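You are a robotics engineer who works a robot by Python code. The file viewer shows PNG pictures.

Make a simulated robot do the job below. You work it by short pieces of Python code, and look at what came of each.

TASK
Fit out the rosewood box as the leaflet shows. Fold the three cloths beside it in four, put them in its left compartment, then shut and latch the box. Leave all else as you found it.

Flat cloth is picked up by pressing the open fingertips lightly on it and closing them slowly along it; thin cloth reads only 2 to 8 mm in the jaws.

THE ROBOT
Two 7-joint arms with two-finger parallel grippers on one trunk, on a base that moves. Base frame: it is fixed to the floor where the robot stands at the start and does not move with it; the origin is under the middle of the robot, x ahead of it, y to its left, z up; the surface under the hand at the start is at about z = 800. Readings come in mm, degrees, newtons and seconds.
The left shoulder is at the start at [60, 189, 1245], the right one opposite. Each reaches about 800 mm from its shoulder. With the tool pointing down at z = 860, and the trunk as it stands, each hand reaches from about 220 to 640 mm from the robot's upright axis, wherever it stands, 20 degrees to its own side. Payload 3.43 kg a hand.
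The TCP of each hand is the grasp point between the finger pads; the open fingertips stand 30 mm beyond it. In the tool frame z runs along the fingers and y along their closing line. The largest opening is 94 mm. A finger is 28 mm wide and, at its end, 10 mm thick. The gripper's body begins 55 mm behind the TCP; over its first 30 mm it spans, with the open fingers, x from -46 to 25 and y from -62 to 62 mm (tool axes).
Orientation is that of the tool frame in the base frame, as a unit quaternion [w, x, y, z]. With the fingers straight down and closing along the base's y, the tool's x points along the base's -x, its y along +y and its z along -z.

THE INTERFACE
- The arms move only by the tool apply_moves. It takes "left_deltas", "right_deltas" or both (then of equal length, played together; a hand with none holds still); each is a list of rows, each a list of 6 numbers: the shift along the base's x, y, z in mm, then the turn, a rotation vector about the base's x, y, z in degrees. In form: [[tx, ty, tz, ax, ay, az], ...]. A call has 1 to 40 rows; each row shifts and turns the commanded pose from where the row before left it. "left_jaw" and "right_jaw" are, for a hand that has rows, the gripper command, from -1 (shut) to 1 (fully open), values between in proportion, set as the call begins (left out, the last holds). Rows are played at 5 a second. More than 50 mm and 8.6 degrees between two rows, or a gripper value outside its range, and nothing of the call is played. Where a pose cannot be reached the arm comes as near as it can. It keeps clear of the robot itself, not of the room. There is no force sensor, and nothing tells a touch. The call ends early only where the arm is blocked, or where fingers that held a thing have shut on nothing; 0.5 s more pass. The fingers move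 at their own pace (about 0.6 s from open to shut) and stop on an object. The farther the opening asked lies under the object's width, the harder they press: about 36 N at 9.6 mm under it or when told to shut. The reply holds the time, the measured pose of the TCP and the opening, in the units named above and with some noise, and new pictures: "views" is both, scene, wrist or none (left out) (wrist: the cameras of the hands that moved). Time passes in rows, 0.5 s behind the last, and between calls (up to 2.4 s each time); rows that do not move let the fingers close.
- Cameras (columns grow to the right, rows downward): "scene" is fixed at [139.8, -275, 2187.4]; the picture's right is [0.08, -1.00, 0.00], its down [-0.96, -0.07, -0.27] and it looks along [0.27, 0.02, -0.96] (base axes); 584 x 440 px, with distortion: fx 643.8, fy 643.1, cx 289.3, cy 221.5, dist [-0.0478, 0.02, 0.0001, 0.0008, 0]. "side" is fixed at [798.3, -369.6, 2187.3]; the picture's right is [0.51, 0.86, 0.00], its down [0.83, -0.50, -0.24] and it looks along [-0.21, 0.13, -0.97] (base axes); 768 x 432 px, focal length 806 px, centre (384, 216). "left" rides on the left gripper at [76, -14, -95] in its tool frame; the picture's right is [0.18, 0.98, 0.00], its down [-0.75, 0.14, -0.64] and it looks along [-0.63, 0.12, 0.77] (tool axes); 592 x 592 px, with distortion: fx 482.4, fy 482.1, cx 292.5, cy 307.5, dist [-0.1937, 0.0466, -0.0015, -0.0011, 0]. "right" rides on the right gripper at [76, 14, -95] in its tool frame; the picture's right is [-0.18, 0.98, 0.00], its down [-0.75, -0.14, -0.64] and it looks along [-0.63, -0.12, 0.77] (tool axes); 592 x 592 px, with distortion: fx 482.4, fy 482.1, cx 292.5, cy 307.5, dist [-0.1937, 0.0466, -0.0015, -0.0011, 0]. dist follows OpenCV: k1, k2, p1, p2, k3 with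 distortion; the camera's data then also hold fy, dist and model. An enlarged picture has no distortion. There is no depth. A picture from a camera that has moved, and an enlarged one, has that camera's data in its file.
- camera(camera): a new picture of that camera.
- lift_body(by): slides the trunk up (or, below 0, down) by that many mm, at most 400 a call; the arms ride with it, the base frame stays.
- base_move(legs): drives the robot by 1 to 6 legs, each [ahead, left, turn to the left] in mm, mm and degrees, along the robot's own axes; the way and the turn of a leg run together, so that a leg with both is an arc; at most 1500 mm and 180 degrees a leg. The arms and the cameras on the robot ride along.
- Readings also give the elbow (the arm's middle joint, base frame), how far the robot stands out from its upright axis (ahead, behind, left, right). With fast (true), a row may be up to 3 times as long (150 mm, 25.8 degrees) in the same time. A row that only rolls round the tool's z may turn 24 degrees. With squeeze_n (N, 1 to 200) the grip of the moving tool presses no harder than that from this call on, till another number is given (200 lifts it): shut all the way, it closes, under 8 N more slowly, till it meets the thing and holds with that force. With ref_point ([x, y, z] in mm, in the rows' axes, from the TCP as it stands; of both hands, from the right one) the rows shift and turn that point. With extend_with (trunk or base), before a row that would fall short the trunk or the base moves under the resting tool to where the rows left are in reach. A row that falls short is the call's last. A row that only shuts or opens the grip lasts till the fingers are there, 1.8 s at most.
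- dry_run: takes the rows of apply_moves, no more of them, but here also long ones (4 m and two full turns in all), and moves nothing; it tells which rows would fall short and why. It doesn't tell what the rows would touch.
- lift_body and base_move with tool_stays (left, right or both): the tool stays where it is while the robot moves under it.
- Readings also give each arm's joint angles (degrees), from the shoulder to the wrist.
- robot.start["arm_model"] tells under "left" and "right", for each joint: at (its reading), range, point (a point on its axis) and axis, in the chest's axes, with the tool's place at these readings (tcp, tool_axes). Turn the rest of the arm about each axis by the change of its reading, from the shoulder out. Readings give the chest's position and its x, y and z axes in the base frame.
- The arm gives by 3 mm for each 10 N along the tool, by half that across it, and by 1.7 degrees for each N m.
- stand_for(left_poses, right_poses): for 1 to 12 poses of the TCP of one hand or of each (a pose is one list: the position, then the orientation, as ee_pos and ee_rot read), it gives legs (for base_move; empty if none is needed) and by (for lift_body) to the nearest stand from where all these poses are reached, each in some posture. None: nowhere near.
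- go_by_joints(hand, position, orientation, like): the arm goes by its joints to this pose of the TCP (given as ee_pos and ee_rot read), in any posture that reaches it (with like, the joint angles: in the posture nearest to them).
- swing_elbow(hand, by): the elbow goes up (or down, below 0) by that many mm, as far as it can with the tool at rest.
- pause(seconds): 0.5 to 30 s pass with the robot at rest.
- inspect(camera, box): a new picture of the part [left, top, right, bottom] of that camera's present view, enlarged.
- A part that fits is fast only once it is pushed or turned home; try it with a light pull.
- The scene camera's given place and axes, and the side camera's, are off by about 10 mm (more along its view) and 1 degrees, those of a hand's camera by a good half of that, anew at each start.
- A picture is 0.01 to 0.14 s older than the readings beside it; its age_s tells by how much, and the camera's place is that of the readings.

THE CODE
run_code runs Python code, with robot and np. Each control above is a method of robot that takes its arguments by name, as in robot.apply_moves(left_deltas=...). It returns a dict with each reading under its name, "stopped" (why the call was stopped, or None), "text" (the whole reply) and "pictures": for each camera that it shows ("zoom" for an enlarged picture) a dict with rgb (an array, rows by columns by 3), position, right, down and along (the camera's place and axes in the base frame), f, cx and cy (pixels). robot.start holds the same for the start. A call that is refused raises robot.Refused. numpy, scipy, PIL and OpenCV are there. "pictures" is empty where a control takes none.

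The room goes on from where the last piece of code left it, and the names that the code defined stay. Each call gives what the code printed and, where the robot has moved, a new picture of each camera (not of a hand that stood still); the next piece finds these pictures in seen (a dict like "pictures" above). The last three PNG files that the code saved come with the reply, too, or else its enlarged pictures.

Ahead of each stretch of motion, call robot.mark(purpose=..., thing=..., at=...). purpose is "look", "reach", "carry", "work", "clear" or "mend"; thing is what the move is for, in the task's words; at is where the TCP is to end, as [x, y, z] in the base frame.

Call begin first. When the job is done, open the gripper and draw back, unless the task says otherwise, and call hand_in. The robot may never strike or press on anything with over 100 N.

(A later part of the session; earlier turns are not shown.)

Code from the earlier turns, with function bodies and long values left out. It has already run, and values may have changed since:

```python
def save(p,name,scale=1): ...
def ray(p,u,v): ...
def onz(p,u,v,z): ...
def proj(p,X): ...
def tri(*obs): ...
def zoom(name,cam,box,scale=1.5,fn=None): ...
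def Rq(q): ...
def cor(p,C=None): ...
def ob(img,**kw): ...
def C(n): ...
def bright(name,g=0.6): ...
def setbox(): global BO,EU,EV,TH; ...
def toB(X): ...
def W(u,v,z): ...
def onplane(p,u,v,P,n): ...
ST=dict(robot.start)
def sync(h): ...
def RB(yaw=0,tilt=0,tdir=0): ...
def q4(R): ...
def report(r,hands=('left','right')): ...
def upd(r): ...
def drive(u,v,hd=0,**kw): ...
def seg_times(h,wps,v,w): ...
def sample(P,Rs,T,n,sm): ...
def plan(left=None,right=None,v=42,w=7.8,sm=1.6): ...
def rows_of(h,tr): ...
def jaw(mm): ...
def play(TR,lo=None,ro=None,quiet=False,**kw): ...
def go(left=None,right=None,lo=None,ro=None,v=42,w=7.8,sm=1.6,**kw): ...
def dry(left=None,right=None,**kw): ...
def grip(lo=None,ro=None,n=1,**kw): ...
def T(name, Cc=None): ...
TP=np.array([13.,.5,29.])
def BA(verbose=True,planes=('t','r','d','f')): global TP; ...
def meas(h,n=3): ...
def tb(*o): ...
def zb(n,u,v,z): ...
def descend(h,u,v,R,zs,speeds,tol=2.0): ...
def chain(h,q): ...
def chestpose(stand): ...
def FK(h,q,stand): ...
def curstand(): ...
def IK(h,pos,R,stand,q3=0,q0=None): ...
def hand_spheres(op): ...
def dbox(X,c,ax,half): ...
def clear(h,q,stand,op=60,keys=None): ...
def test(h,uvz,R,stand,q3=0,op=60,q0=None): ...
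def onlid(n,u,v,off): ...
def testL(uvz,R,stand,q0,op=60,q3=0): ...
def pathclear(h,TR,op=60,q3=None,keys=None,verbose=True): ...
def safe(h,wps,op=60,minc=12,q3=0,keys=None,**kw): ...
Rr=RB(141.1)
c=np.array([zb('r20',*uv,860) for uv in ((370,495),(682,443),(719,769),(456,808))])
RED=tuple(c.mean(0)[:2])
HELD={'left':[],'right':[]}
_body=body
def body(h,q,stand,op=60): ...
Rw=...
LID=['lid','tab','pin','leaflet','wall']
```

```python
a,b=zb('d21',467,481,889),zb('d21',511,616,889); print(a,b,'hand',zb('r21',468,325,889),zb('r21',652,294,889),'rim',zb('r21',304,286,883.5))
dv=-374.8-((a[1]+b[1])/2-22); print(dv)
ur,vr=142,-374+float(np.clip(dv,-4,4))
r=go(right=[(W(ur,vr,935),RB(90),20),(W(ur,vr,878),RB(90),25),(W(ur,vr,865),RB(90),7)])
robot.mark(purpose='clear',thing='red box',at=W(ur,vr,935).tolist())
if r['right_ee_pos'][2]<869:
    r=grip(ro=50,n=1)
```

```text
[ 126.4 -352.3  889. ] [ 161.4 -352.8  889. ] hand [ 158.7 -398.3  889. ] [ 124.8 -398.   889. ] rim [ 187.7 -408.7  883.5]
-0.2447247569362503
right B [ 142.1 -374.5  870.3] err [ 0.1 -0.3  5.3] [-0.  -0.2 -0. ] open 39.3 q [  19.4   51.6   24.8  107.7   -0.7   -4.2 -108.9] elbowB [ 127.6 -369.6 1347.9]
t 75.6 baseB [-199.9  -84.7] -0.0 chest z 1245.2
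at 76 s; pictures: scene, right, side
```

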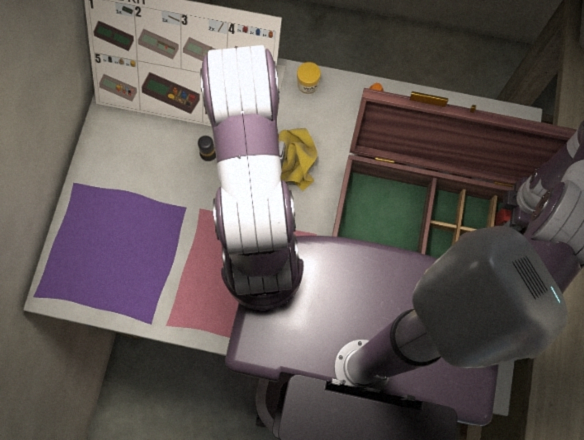

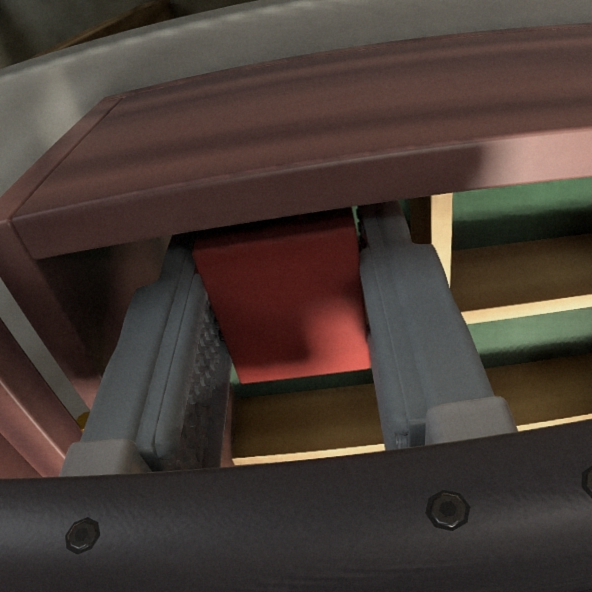

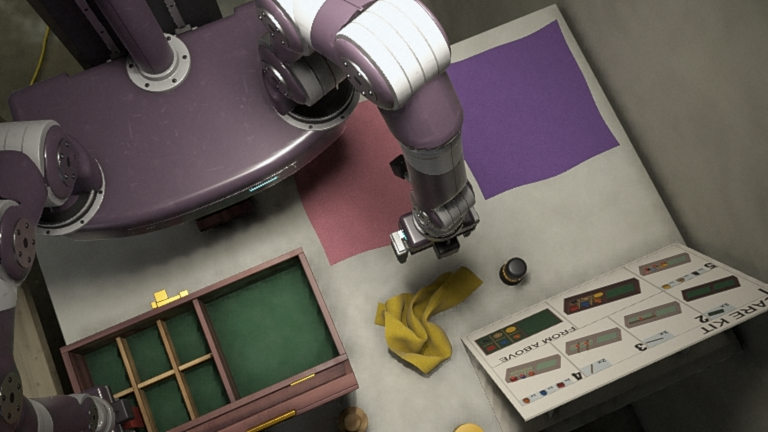

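```python
zoom('r22','right',[0,0,592,592],2); bright('r22',.7)
zoom('d22','side',[95,390,170,432],1.3); bright('d22',.6)
zoom('s22','scene',[480,190,530,230],1.5); bright('s22',.6)
```

```text
at 76 s; pictures: r22.png, d22.png, s22.png
```

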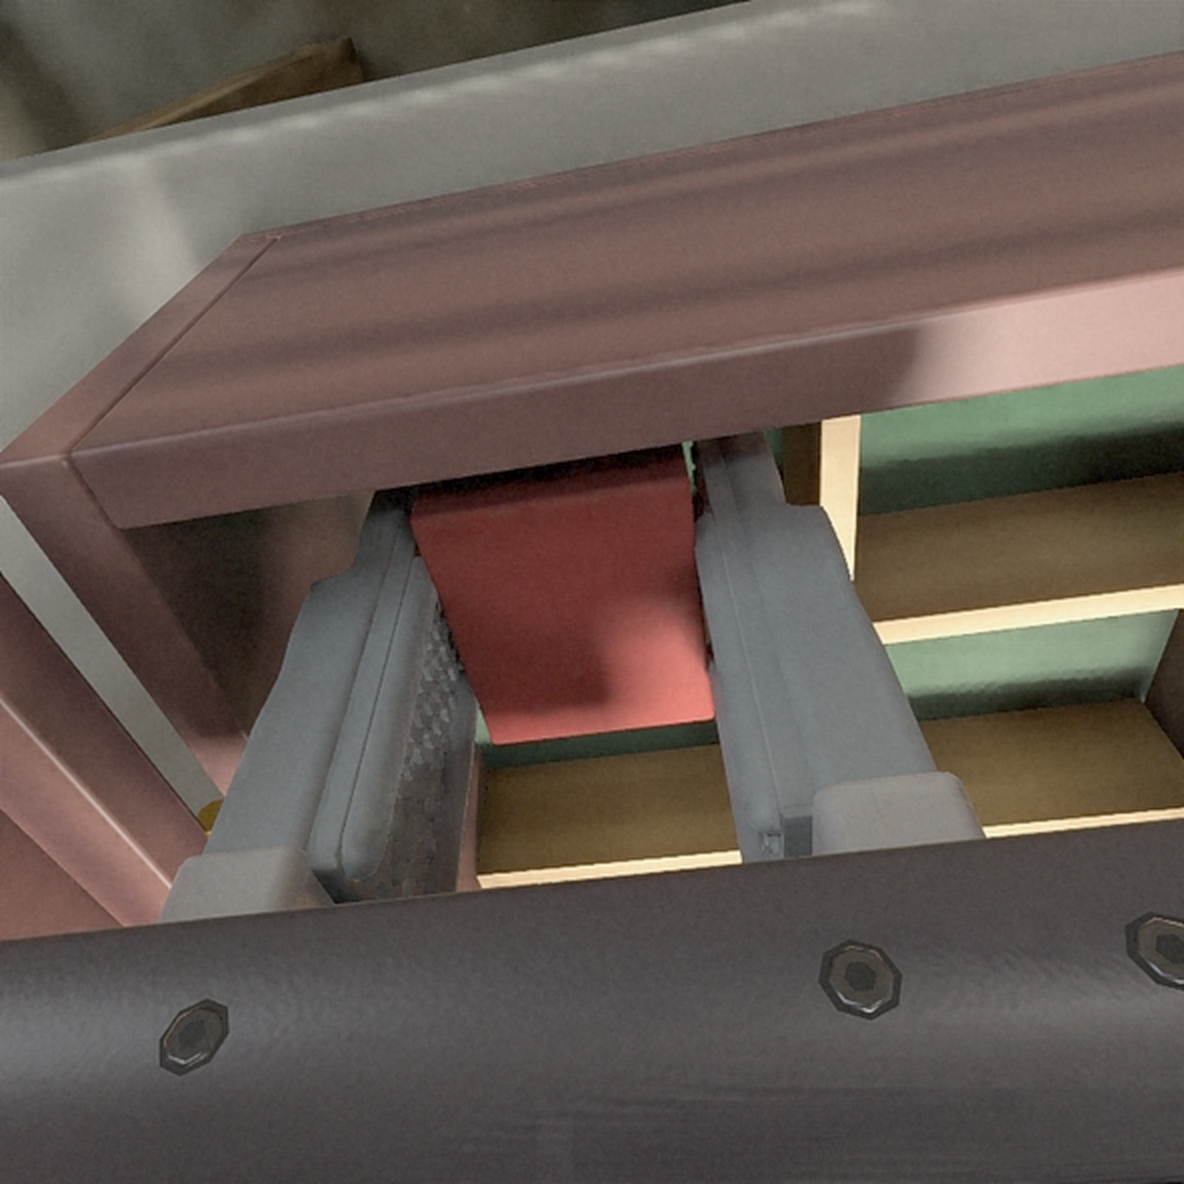

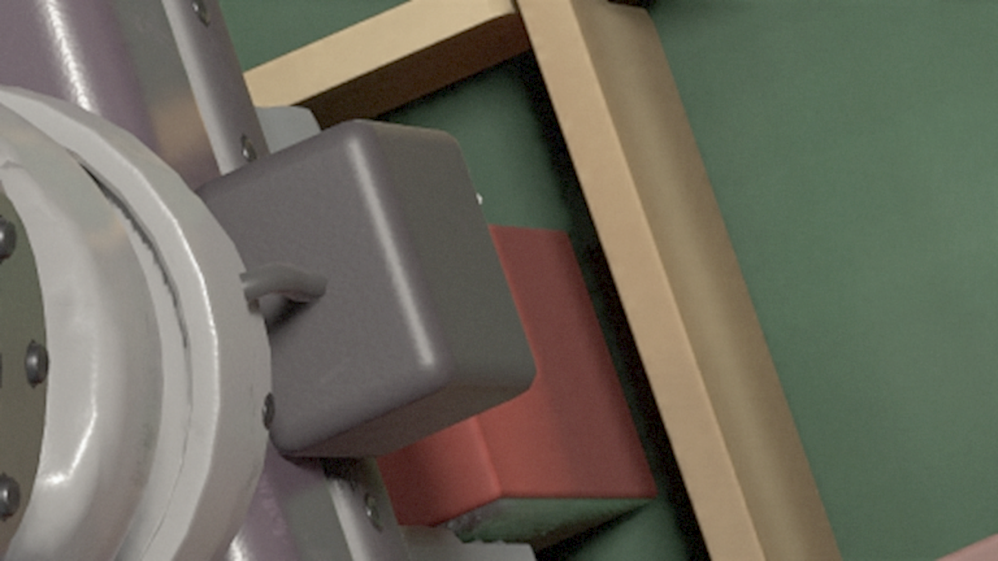

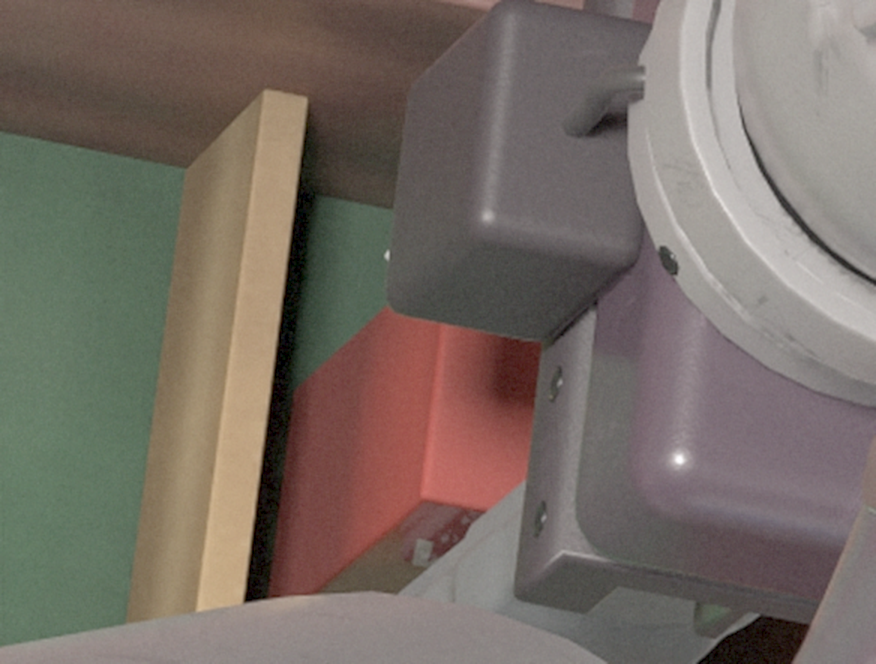

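```python
X,e=tb(('d22',656,498),('s22',295,390)); print(X,e, zb('d22',656,498,804.7), zb('d22',501,497,864.7), zb('s22',421,498,864.7))
HELD['right']=[]
BLUE=(350.5,-188.8); Rb=RB(90)
Rw=[(W(ur,vr,905),RB(90),25),(W(ur,vr+3,960),RB(90)),(W(165,-330,1145),RB(90,3,0)),(W(315,-270,1145),RB(90,7,0)),(W(348,-215,1020),RB(90,3,0)),(W(*BLUE,945),Rb),(W(*BLUE,915),Rb,30)]
if X[2]<807.5:
    r=go(right=[(W(ur,vr,870),RB(90),8)],ro=50,sm=1)
    if safe('right',Rw+[(W(*BLUE,850),Rb)],op=55,keys=LID,minc=3): print('ok')
```

```text
[ 161.4 -354.2  804.5] [0.1, 0.1] [ 161.4 -354.3  804.7] [ 160.6 -355.5  864.7] [ 128.2 -355.6  864.7]
right B [ 142.2 -374.6  869.6] err [ 0.2 -0.4 -0.4] [-0.1 -0.1 -0. ] open 50.4 q [  19.3   51.4   25.   107.9    0.    -4.5 -109.6] elbowB [ 127.6 -369.6 1347.9]
t 76.4 baseB [-199.9  -84.7] -0.0 chest z 1244.9
min clear (3.4, 'lid', 'hand') at row 0 of 21 max ik err 0.0 last q [-10.  81.   0.  64.   0.  34. -80.] last (15.8, 'pin', 'fore')
every row is in reach
ok
at 76 s; pictures: scene, right, side
```

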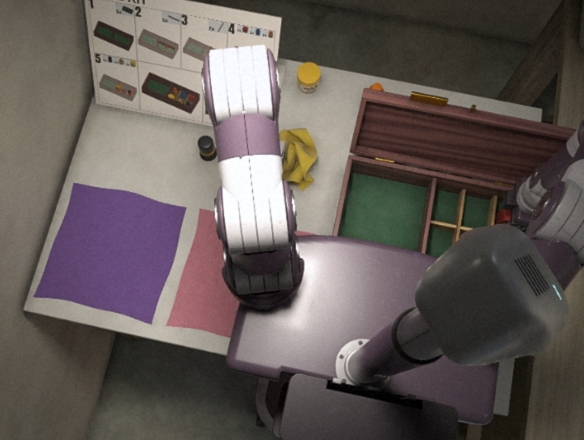

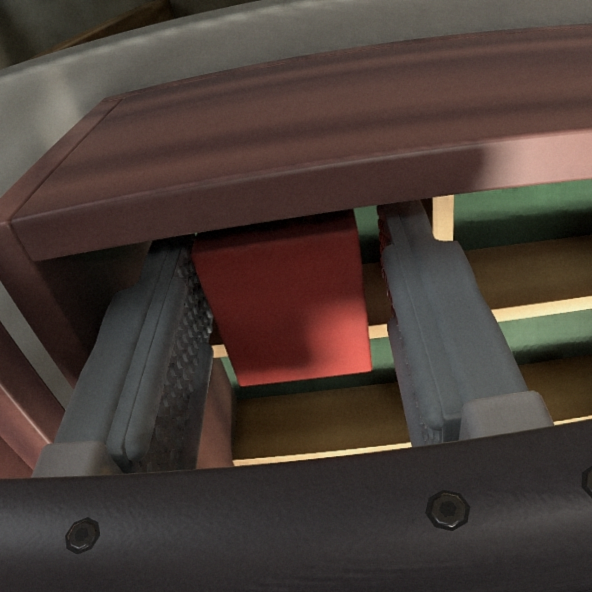

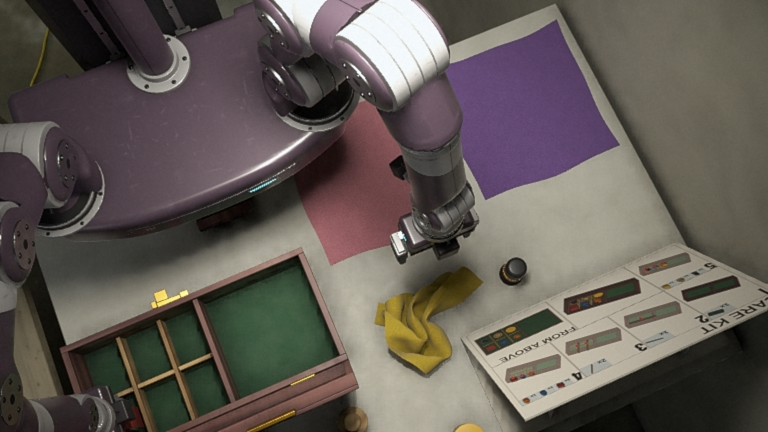

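```python
def rowsclear(h,wps,op,keys=LID,**kw):
    TR=plan(**{h:wps},**kw); st=curstand(); q=np.array(ST[h+'_joint angles']); o=[]
    for p,R in TR[h]:
        q,e=IK(h,p,R,st,0,q); c=clear(h,q,st,op,keys); o.append(f'{c[0]:.0f}{c[1][:2]}/{c[2][:2]}'+('!' if e>2 else ''))
    print(' '.join(o)); print(robot.dry_run(**{h+'_deltas':rows_of(h,TR[h])[:40]})['text'])
    return np.array([float(''.join(ch for ch in s.split('/')[0][:-2])) for s in o])
Rw[-1]=(W(*BLUE,925),Rb,30); Rw[-2]=(W(*BLUE,955),Rb)
c=rowsclear('right',Rw+[(W(*BLUE,880),Rb)],50)
if c[5:].min()>15:
    robot.mark(purpose='reach',thing='blue bottle',at=W(*BLUE,880).tolist())
    r=go(right=Rw)
    zoom('r23','right',[100,0,500,400],2); bright('r23',.7)
```

```text
3li/ha 8li/ha 14li/ha 19li/ha 22li/ha 36li/ha 38li/ha 39li/ha 34li/ha 38li/ha 29li/ha 32li/ha 32li/ha 32li/ha 19li/ha 25li/ha 34li/ha 41li/ha 39pi/fo 32pi/fo
every row is in reach
right B [ 350.3 -188.3  924.8] err [-0.1  0.5 -0.2] [-0.1 -0.1 -0. ] open 50.4 q [-10.1  65.7   6.8  70.2  -0.3  37.1 -80. ] elbowB [ 159.4 -221.  1325. ]
t 80.6 baseB [-199.9  -84.7] -0.0 chest z 1245.2
at 81 s; pictures: scene, right, side, r23.png
```

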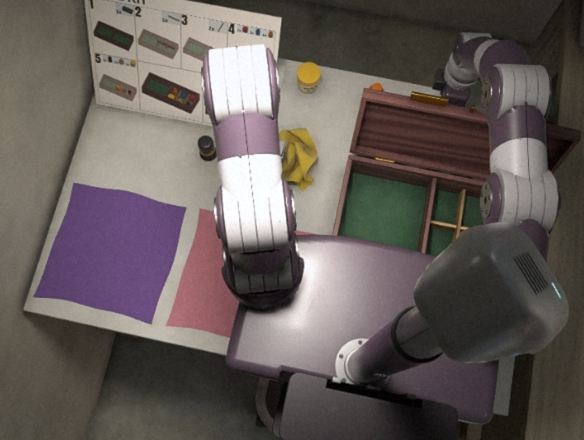

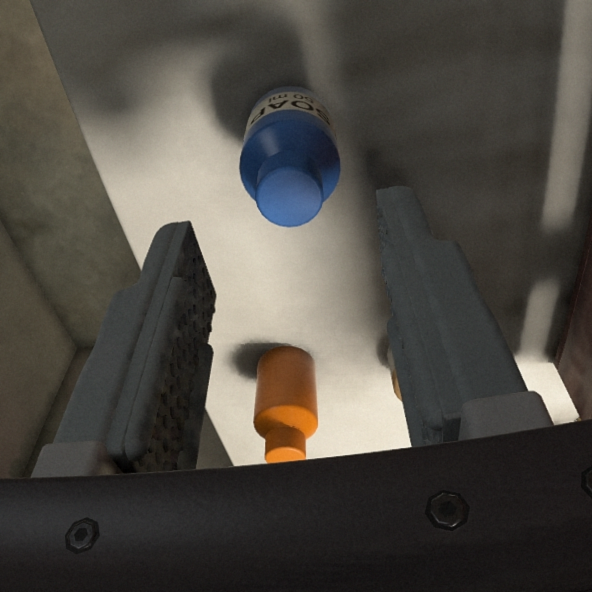

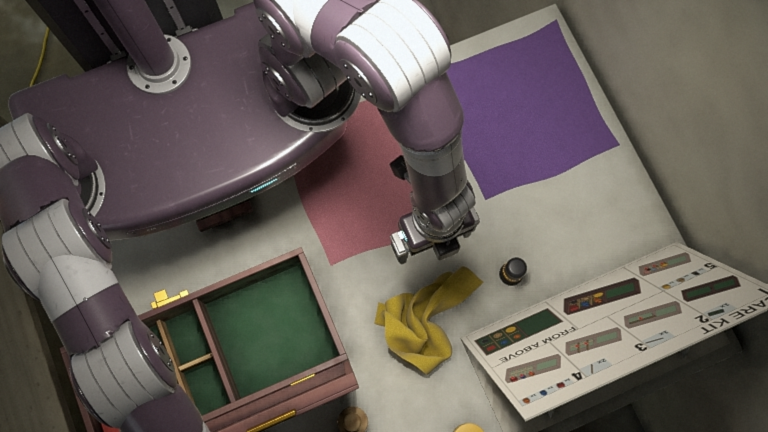

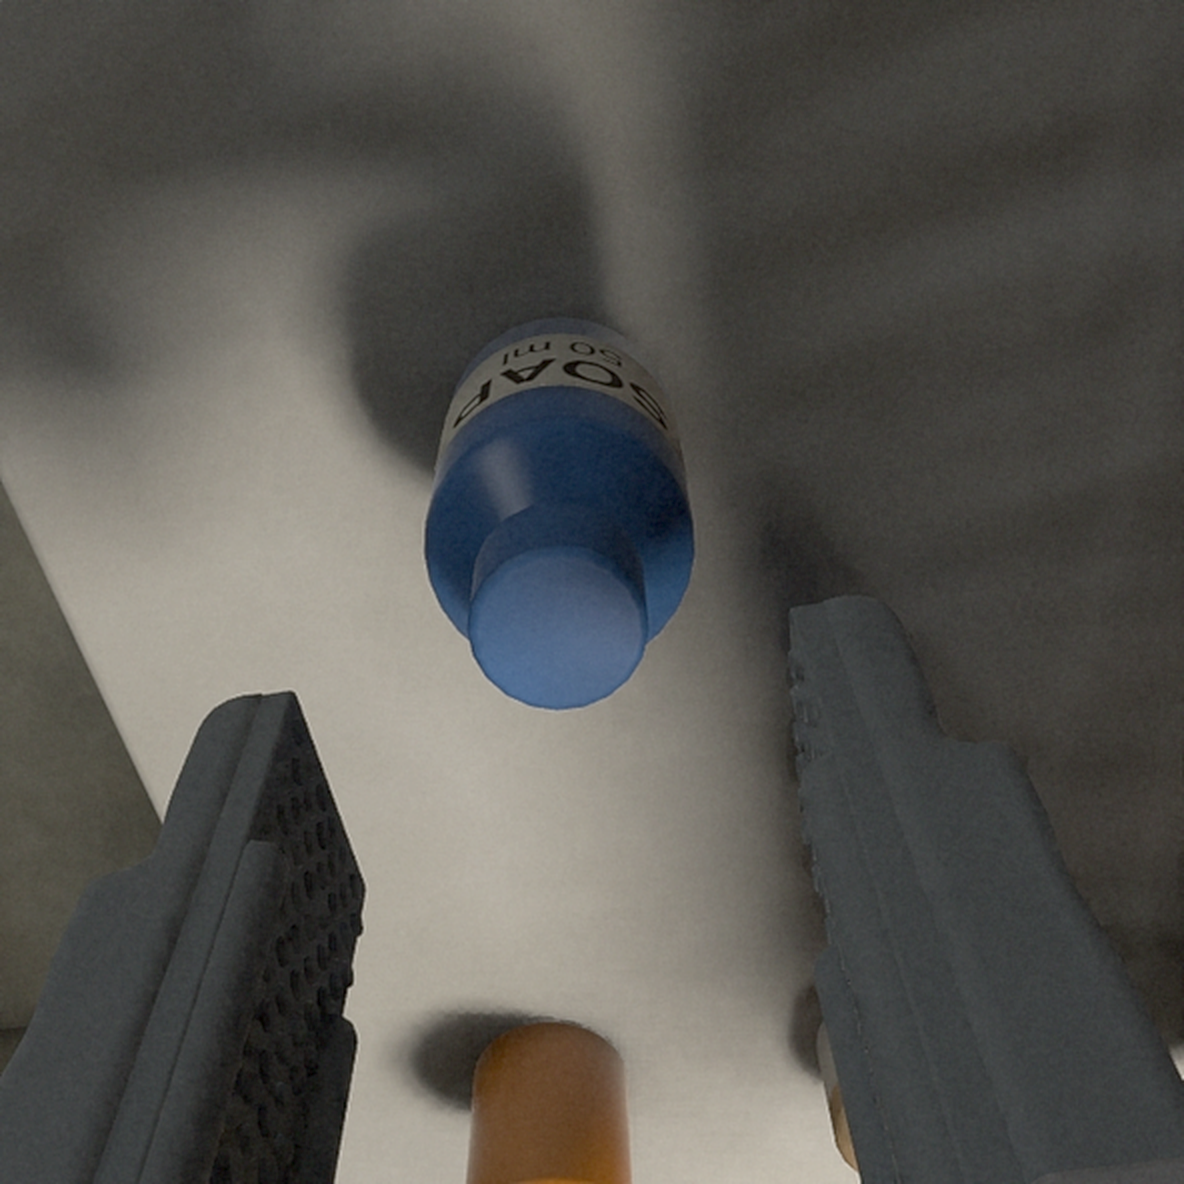

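```python
print('foot edge',zb('r23',562,316,800),zb('r23',562,316,798))
for z in (858,861,864,867): print(z,zb('r23',558,628,z),zb('r23',558,546,z),zb('r23',558,709,z),np.linalg.norm(zb('r23',470,630,z)-zb('r23',646,626,z)))
c=zb('r23',558,628,862)
for nm,uv,rad in (('cap bottom',(559,504),11.3),('shoulder',(560,418),18.9),('foot',(562,316),18.7)):
    print(nm,toB(onplane(C('r23'),*uv,W(c[0],c[1]-rad,0),EV)))
```

```text
foot edge [ 347.1 -209.   800. ] [ 347.2 -208.5  798. ]
858 [ 351.6 -185.7  858. ] [ 349.5 -197.   858. ] [ 353.8 -173.4  858. ] 23.57838660330923
861 [ 351.3 -187.2  861. ] [ 349.3 -198.3  861. ] [ 353.4 -175.2  861. ] 23.120141749338014
864 [ 351.  -188.7  864. ] [ 349.  -199.6  864. ] [ 353.1 -176.9  864. ] 22.661896895366926
867 [ 350.7 -190.2  867. ] [ 348.8 -200.9  867. ] [ 352.8 -178.7  867. ] 22.20365204139578
cap bottom [ 349.1 -199.   849.5]
shoulder [ 347.6 -206.6  839.3]
foot [ 347.6 -206.4  790. ]
at 81 s; pictures: none, as the robot has not moved
```

```python
BLUE=(351.0,-188.9)
r=go(right=[(W(*BLUE,880.5),Rb,18)],ro=42)
r=grip(ro=0,n=4,squeeze_n=20)
if 19<r['right_opening']<26:
    HELD['right']=[((0,0,45),20),((0,0,62),20)]
    Rw=[(W(*BLUE,902),Rb,18),(W(348,-215,1030),RB(90,2,0)),(W(322,-275,1190),RB(90,8,0)),(W(170,-300,1195),RB(90,3,0)),(W(144,-302,1060),RB(90)),(W(143,-302.4,960),RB(90))]
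    c=rowsclear('right',Rw,24)
    if c.min()>14:
        robot.mark(purpose='carry',thing='blue bottle',at=W(143,-302.4,888).tolist())
        r=go(right=Rw)
        zoom('r24','right',[0,0,592,592],2); bright('r24',.7)
        zoom('d24','side',[80,350,230,432],1.5); bright('d24',.7)
```

```text
right B [ 351.3 -188.   880.2] err [ 0.4  0.9 -0.3] [-0.2  0.  -0. ] open 42.3 q [-10.1  72.8   7.   64.6  -0.3  35.6 -79.9] elbowB [ 166.3 -220.  1285.9]
t 82.0 baseB [-199.9  -84.7] -0.0 chest z 1245.2
right B [ 351.7 -188.2  882.8] err [0.8 0.6 2.3] [ 0.2 -0.4 -0. ] open 22.1 q [ -9.9  72.3   7.1  65.1   0.3  35.1 -80.6] elbowB [ 166.5 -220.9 1289.1]
t 83.8 baseB [-199.9  -84.7] -0.0 chest z 1245.0
36pi/fo 45li/ha 38li/ha 29li/ha 21li/ha 27pi/ha 52li/ha 58li/it 59li/it 50li/it 32li/it 29li/it 46li/it 53li/it 54li/it 55li/it 35li/ha 24li/ha 19li/ha 17li/ha
every row is in reach
right B [ 142.8 -302.3  960.6] err [-0.2  0.1  0.6] [-0.3 -0.2  0.1] open 22.1 q [  5.4  30.6  29.5 116.8  -2.5   2.8 -93.3] elbowB [  91.2 -297.  1434.8]
t 88.3 baseB [-199.9  -84.7] -0.0 chest z 1248.3
at 88 s; pictures: scene, right, side, r24.png, d24.png
```

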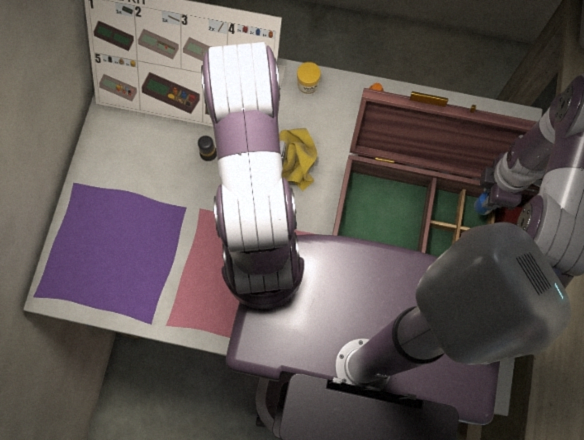

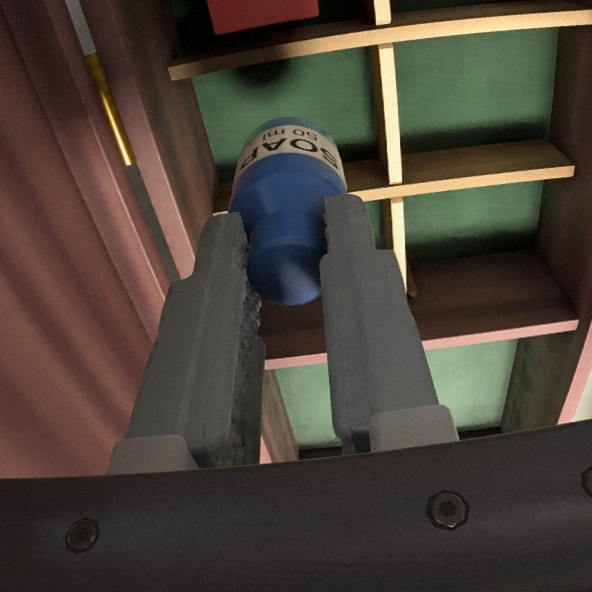

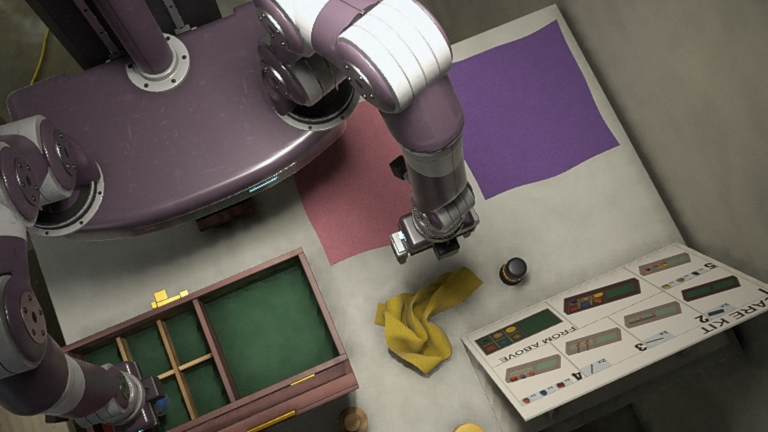

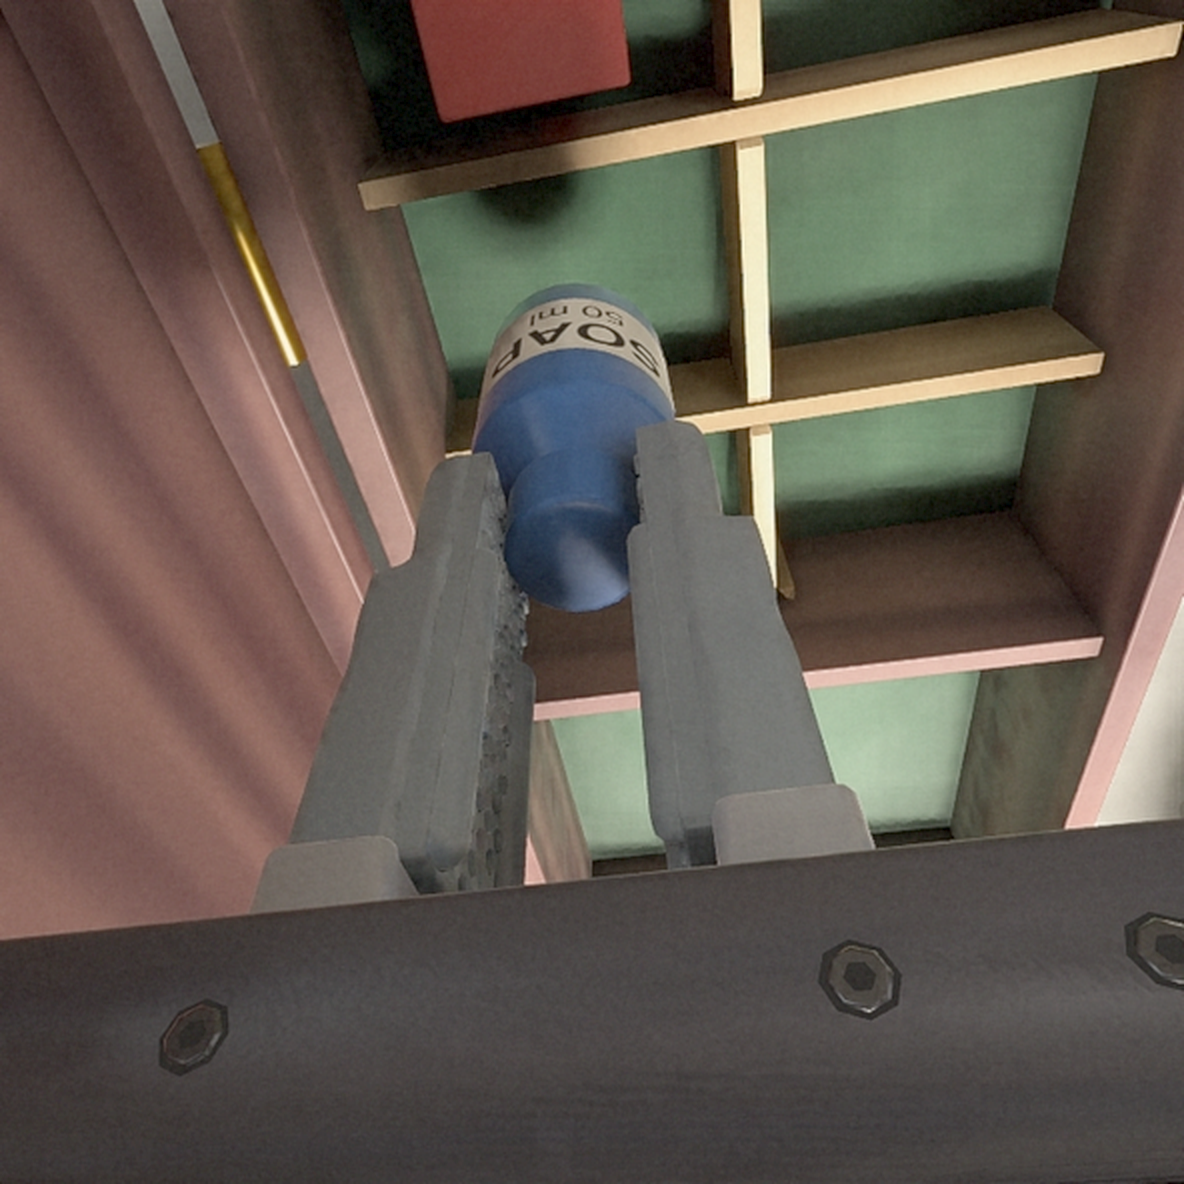

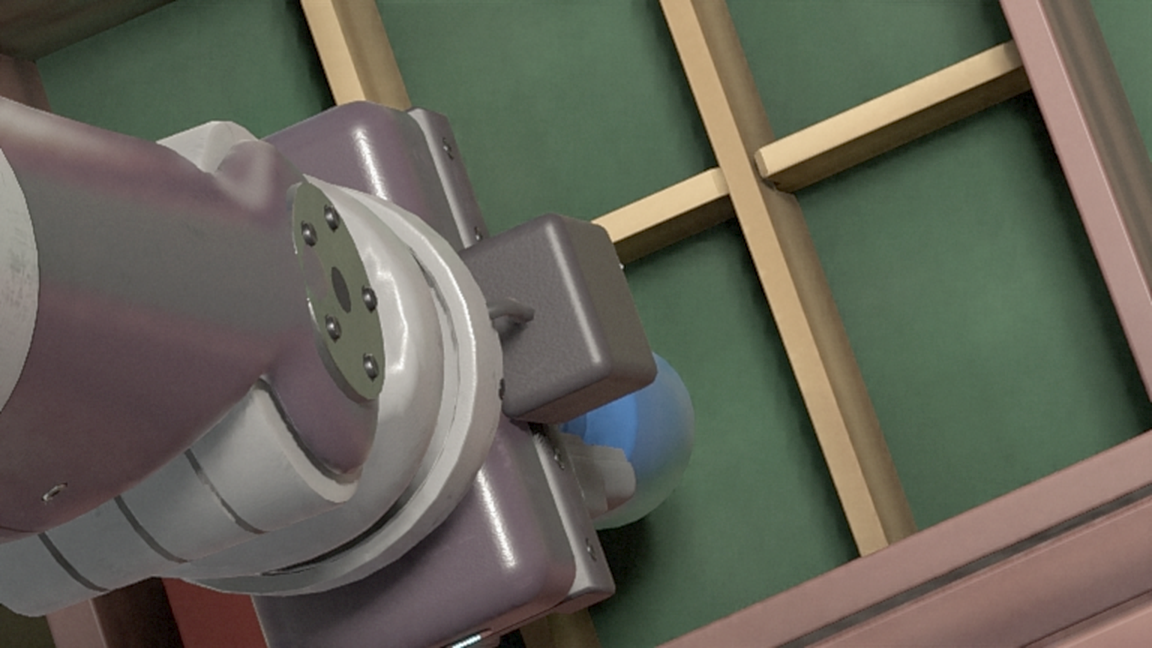

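```python
ub,vb=143,-302.4
r=go(right=[(W(ub,vb,902),RB(90),25),(W(ub,vb,889.5),RB(90),7)])
zoom('d25','side',[110,380,200,432],1.3); bright('d25',.6)
if r['right_ee_pos'][2]>890.2:
    robot.mark(purpose='clear',thing='blue bottle',at=W(-20,-520,1060).tolist())
    r=grip(ro=42,n=1); HELD['right']=[]
ORA=(383.5,-33.5); Ro=RB(-45)
Lw=[(W(200,100,1000),RB(-30)),(W(335,85,965),Ro),(W(383,10,945),Ro),(W(*ORA,925),Ro,30)]
Rw=[(W(ub,vb,925),RB(90),25),(W(130,-315,985),RB(85)),(W(-20,-520,1060),RB(0))]
rowsclear('left',Lw+[(W(*ORA,882),Ro)],50); rowsclear('right',Rw,42)
```

```text
right B [ 143.1 -302.7  892.3] err [ 0.1 -0.3  2.8] [-0.2 -0.1  0.3] open 21.9 q [  5.5  41.3  35.8 106.3   2.4  -3.6 -98.3] elbowB [ 123.  -300.7 1370. ]
t 89.7 baseB [-199.9  -84.7] -0.0 chest z 1248.5
right B [ 143.6 -302.9  889. ] err [ 0.5 -0.6 -0.5] [-0.2 -0.1  0.1] open 41.9 q [  5.5  41.8  35.8 106.1   2.7  -3.9 -98.6] elbowB [ 124.1 -300.6 1366.9]
t 90.2 baseB [-199.9  -84.7] -0.0 chest z 1248.1
160li/ha 134li/ha 104li/ha 75li/ha 49li/ha 35li/ha 33li/ha 45li/ha 52li/ha 62li/ha 52li/ca 44li/ca 46li/ca 49li/ca
every row is in reach
6li/ha 10li/ha 21li/ha 36li/ha 52li/ha 68li/ha 84li/ha 100li/ha 117li/ha 138li/ha 155li/ha 171li/ha 190li/ha 208li/ha 225li/ha 232li/ha
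every row is in reach
at 90 s; pictures: scene, right, side, d25.png
```

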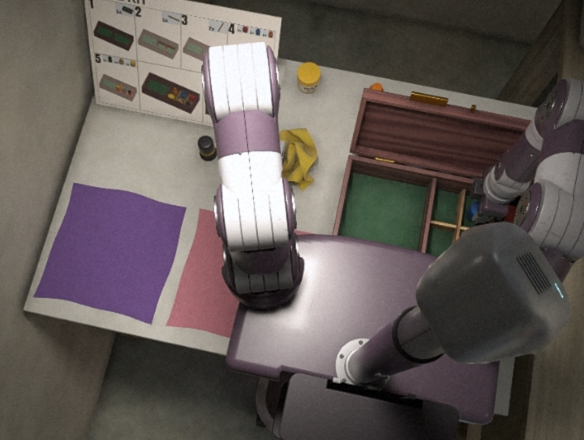

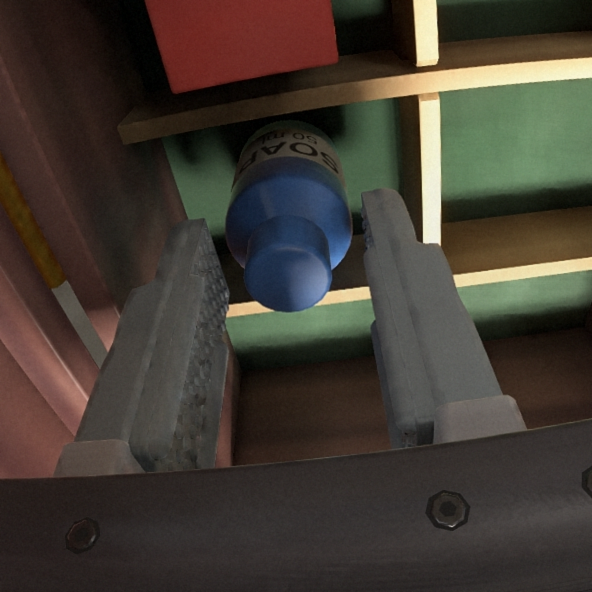

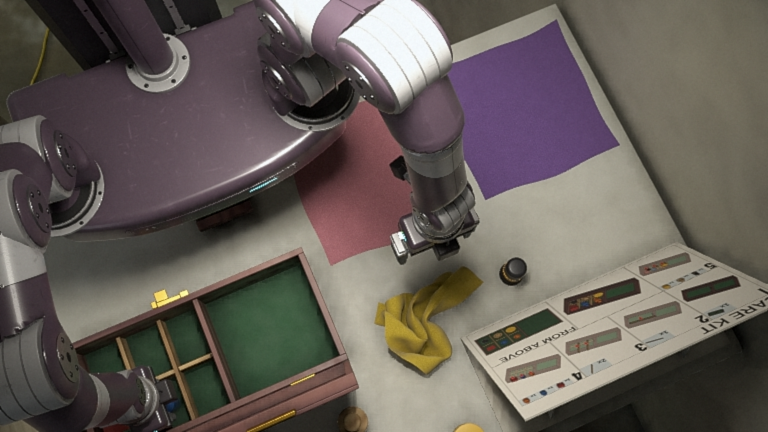

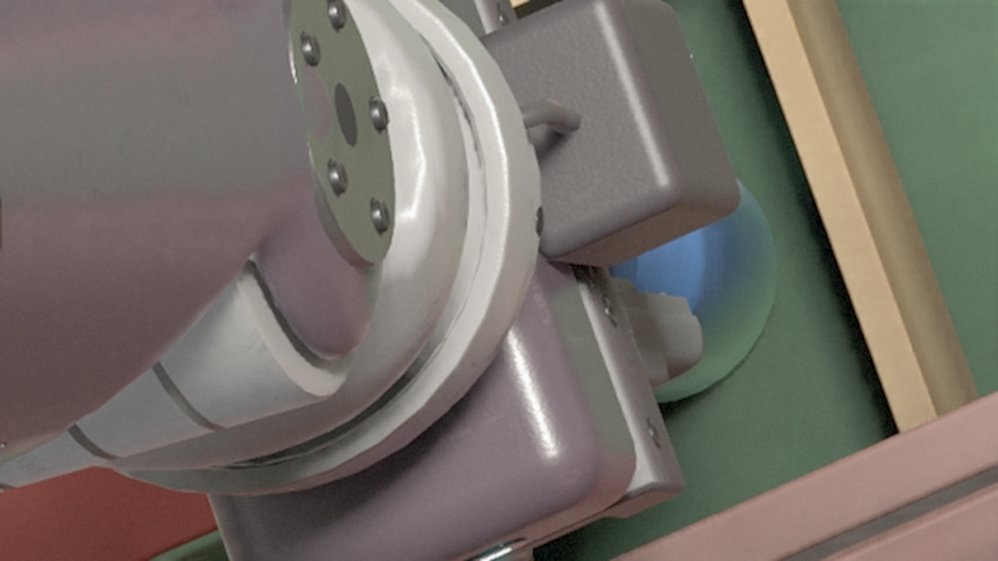

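```python
robot.mark(purpose='reach',thing='orange bottle',at=W(*ORA,883).tolist())
r=go(left=Lw,right=Rw,lo=50)
print(clear('left',ST['left_joint angles'],curstand(),50))
zoom('l26','left',[100,0,500,400],2); bright('l26',.8)
zoom('s26','scene',[330,50,430,125],1.5)
```

```text
left B [382.2 -32.2 925.4] err [-1.1  1.5  0.4] [ 0.1  0.1 -0.1] open 50.1 q [-14.3  71.   12.2  47.6   0.   49.1 -30.7] elbowB [ 160.8   25.6 1282.1]
right B [ -18.7 -520.2 1059.7] err [ 1.3 -0.4 -0.3] [-0.1  0.4  0.2] open 41.9 q [ 63.1  11.   25.2 124.6  -0.7  19.3 -62.7] elbowB [ -75.  -409.5 1509.9]
t 94.7 baseB [-199.9  -84.7] -0.0 chest z 1245.7
(39.9, 'lid', 'cam')
at 95 s; pictures: scene, right, left, side, l26.png, s26.png
```

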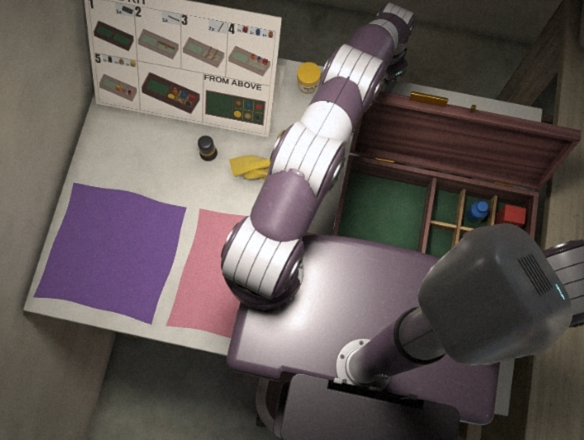

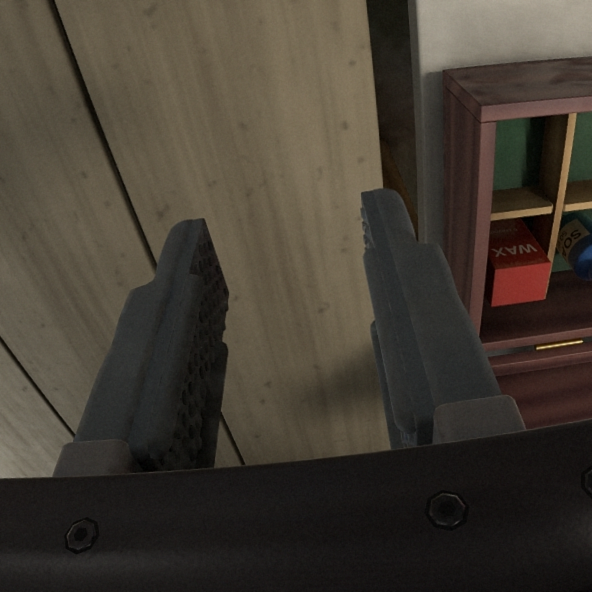

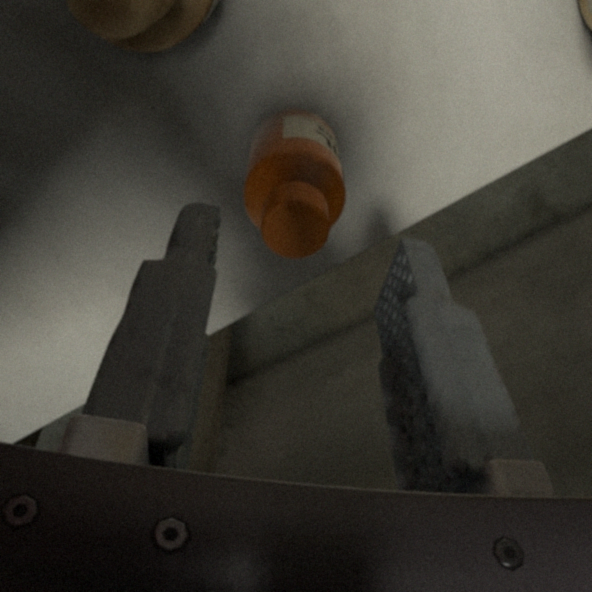

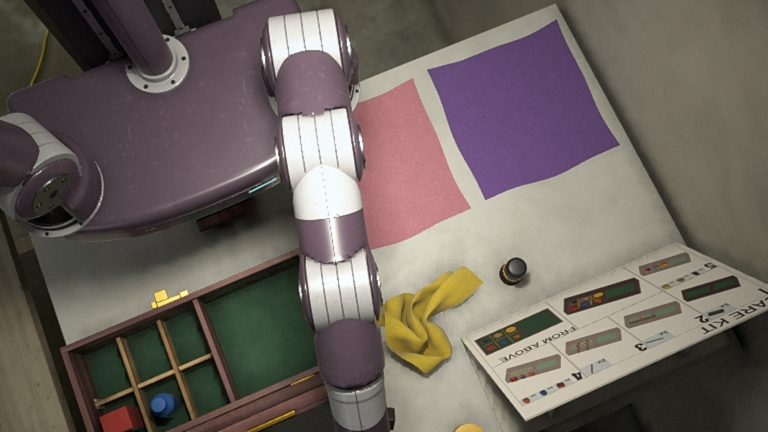

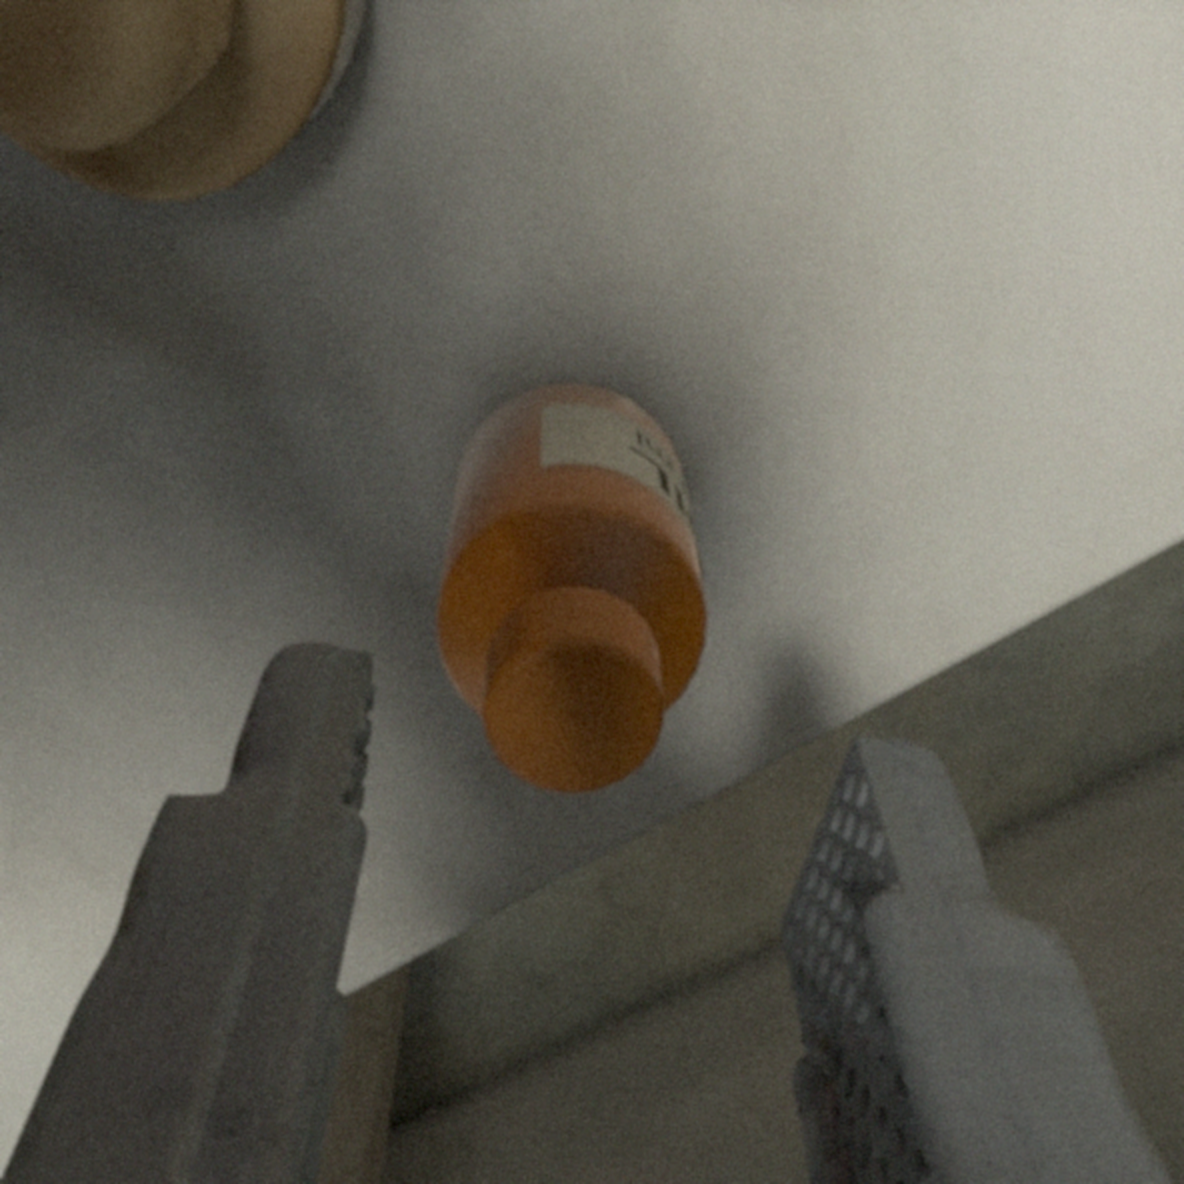

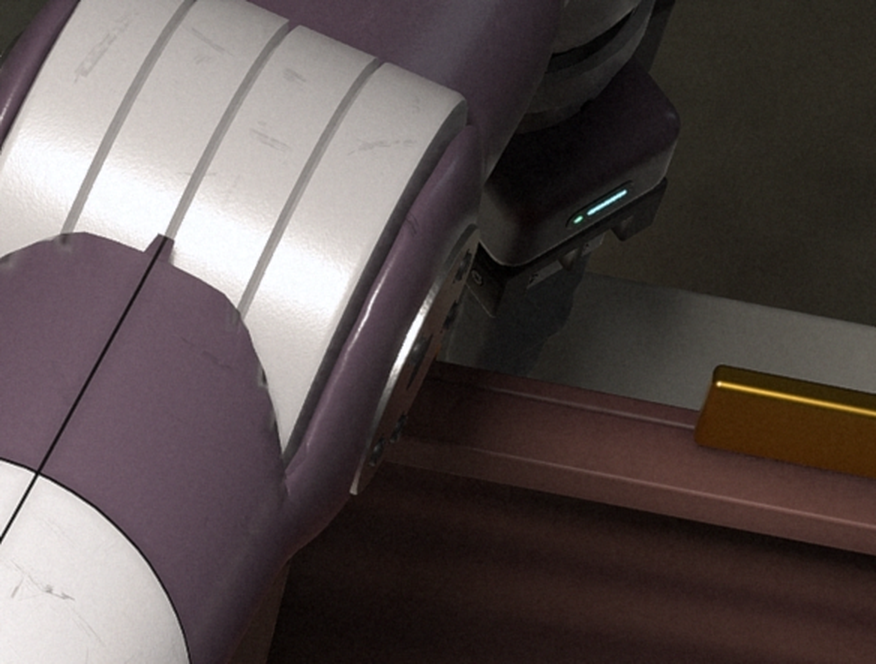

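```python
for z in (858,861,864,867): print(z,zb('l26',574,717,z),np.linalg.norm(zb('l26',484,712,z)-zb('l26',664,722,z)))
for z in (836,840,844): print('shoulder',z,zb('l26',572,622,z),np.linalg.norm(zb('l26',439,615,z)-zb('l26',706,628,z)))
print('foot edge',zb('l26',572,384,800))
print([onplane(T('l26'),*uv,[0,0,TP[2]],np.array([0,0,1.])) for uv in ((372,654),(860,738))])
zoom('l26b','left',[40,0,260,110],1.5); bright('l26b',.7)
```

```text
858 [390.9 -40.5 858. ] 25.484225367878587
861 [389.4 -39.5 861. ] 24.98982488621163
864 [387.9 -38.5 864. ] 24.49542440454476
867 [386.3 -37.5 867. ] 24.00102392287778
shoulder 836 [387.9 -38.8 836. ] 40.84113744454834
shoulder 840 [386.2 -37.6 840. ] 39.916277867910615
shoulder 844 [384.5 -36.5 844. ] 38.99141829127285
foot edge [368.3 -25.2 800. ]
[array([ 13.6, -26.1,  29.3]), array([13.3, 26.5, 29.3])]
at 95 s; pictures: l26b.png
```

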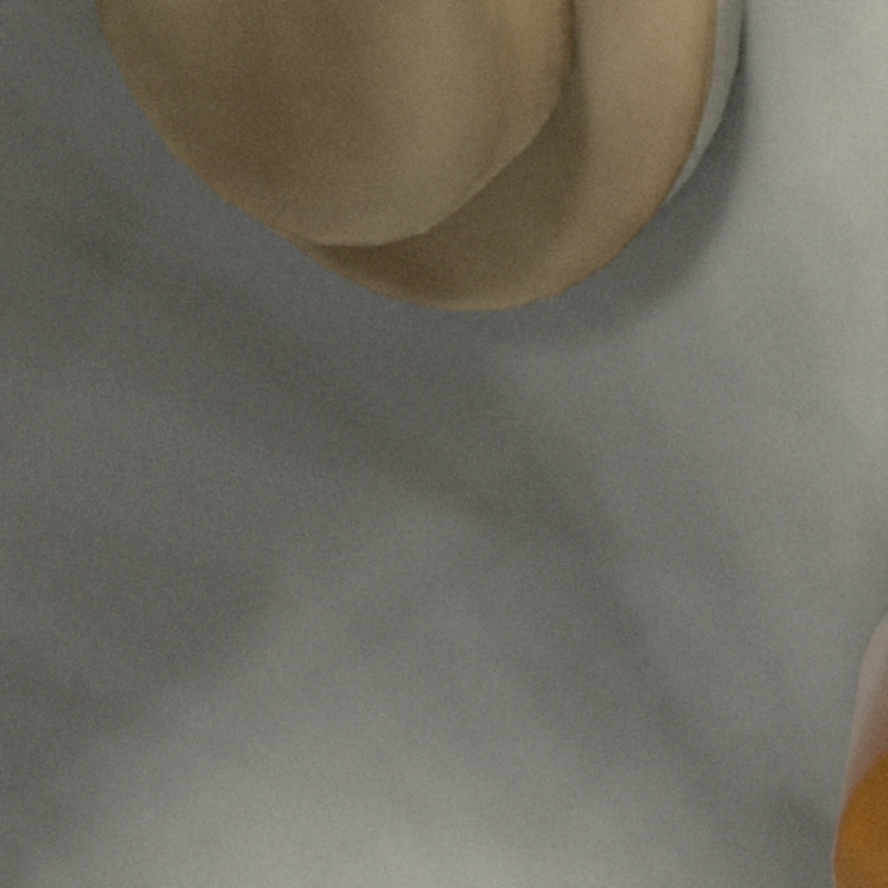

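```python
sync('left'); ORA=(383.4,-35.6)
r=go(left=[(W(*ORA,912),Ro,15),(W(*ORA,887),Ro,15)],lo=44)
print(clear('left',ST['left_joint angles'],curstand(),44))
r=grip(lo=0,n=4,squeeze_n=20)
zoom('l27','left',[100,50,500,450],1.5); bright('l27',.7)
```

```text
left B [383.2 -36.  886.9] err [-0.2 -0.4 -0.1] [ 0.2  0.1 -0.1] open 44.2 q [-14.6  78.8  10.3  41.9  -0.1  49.  -30.3] elbowB [ 163.    22.8 1245. ]
t 96.1 baseB [-199.9  -84.7] -0.0 chest z 1245.7
(47.0, 'lid', 'cam')
left B [383.8 -35.8 890.2] err [ 0.4 -0.3  3.2] [-0.1 -0.2 -0.1] open 22.3 q [-14.6  78.1  10.7  42.4   0.   48.6 -30.4] elbowB [ 163.    23.9 1248. ]
t 97.8 baseB [-199.9  -84.7] -0.0 chest z 1245.8
at 98 s; pictures: scene, left, side, l27.png
```

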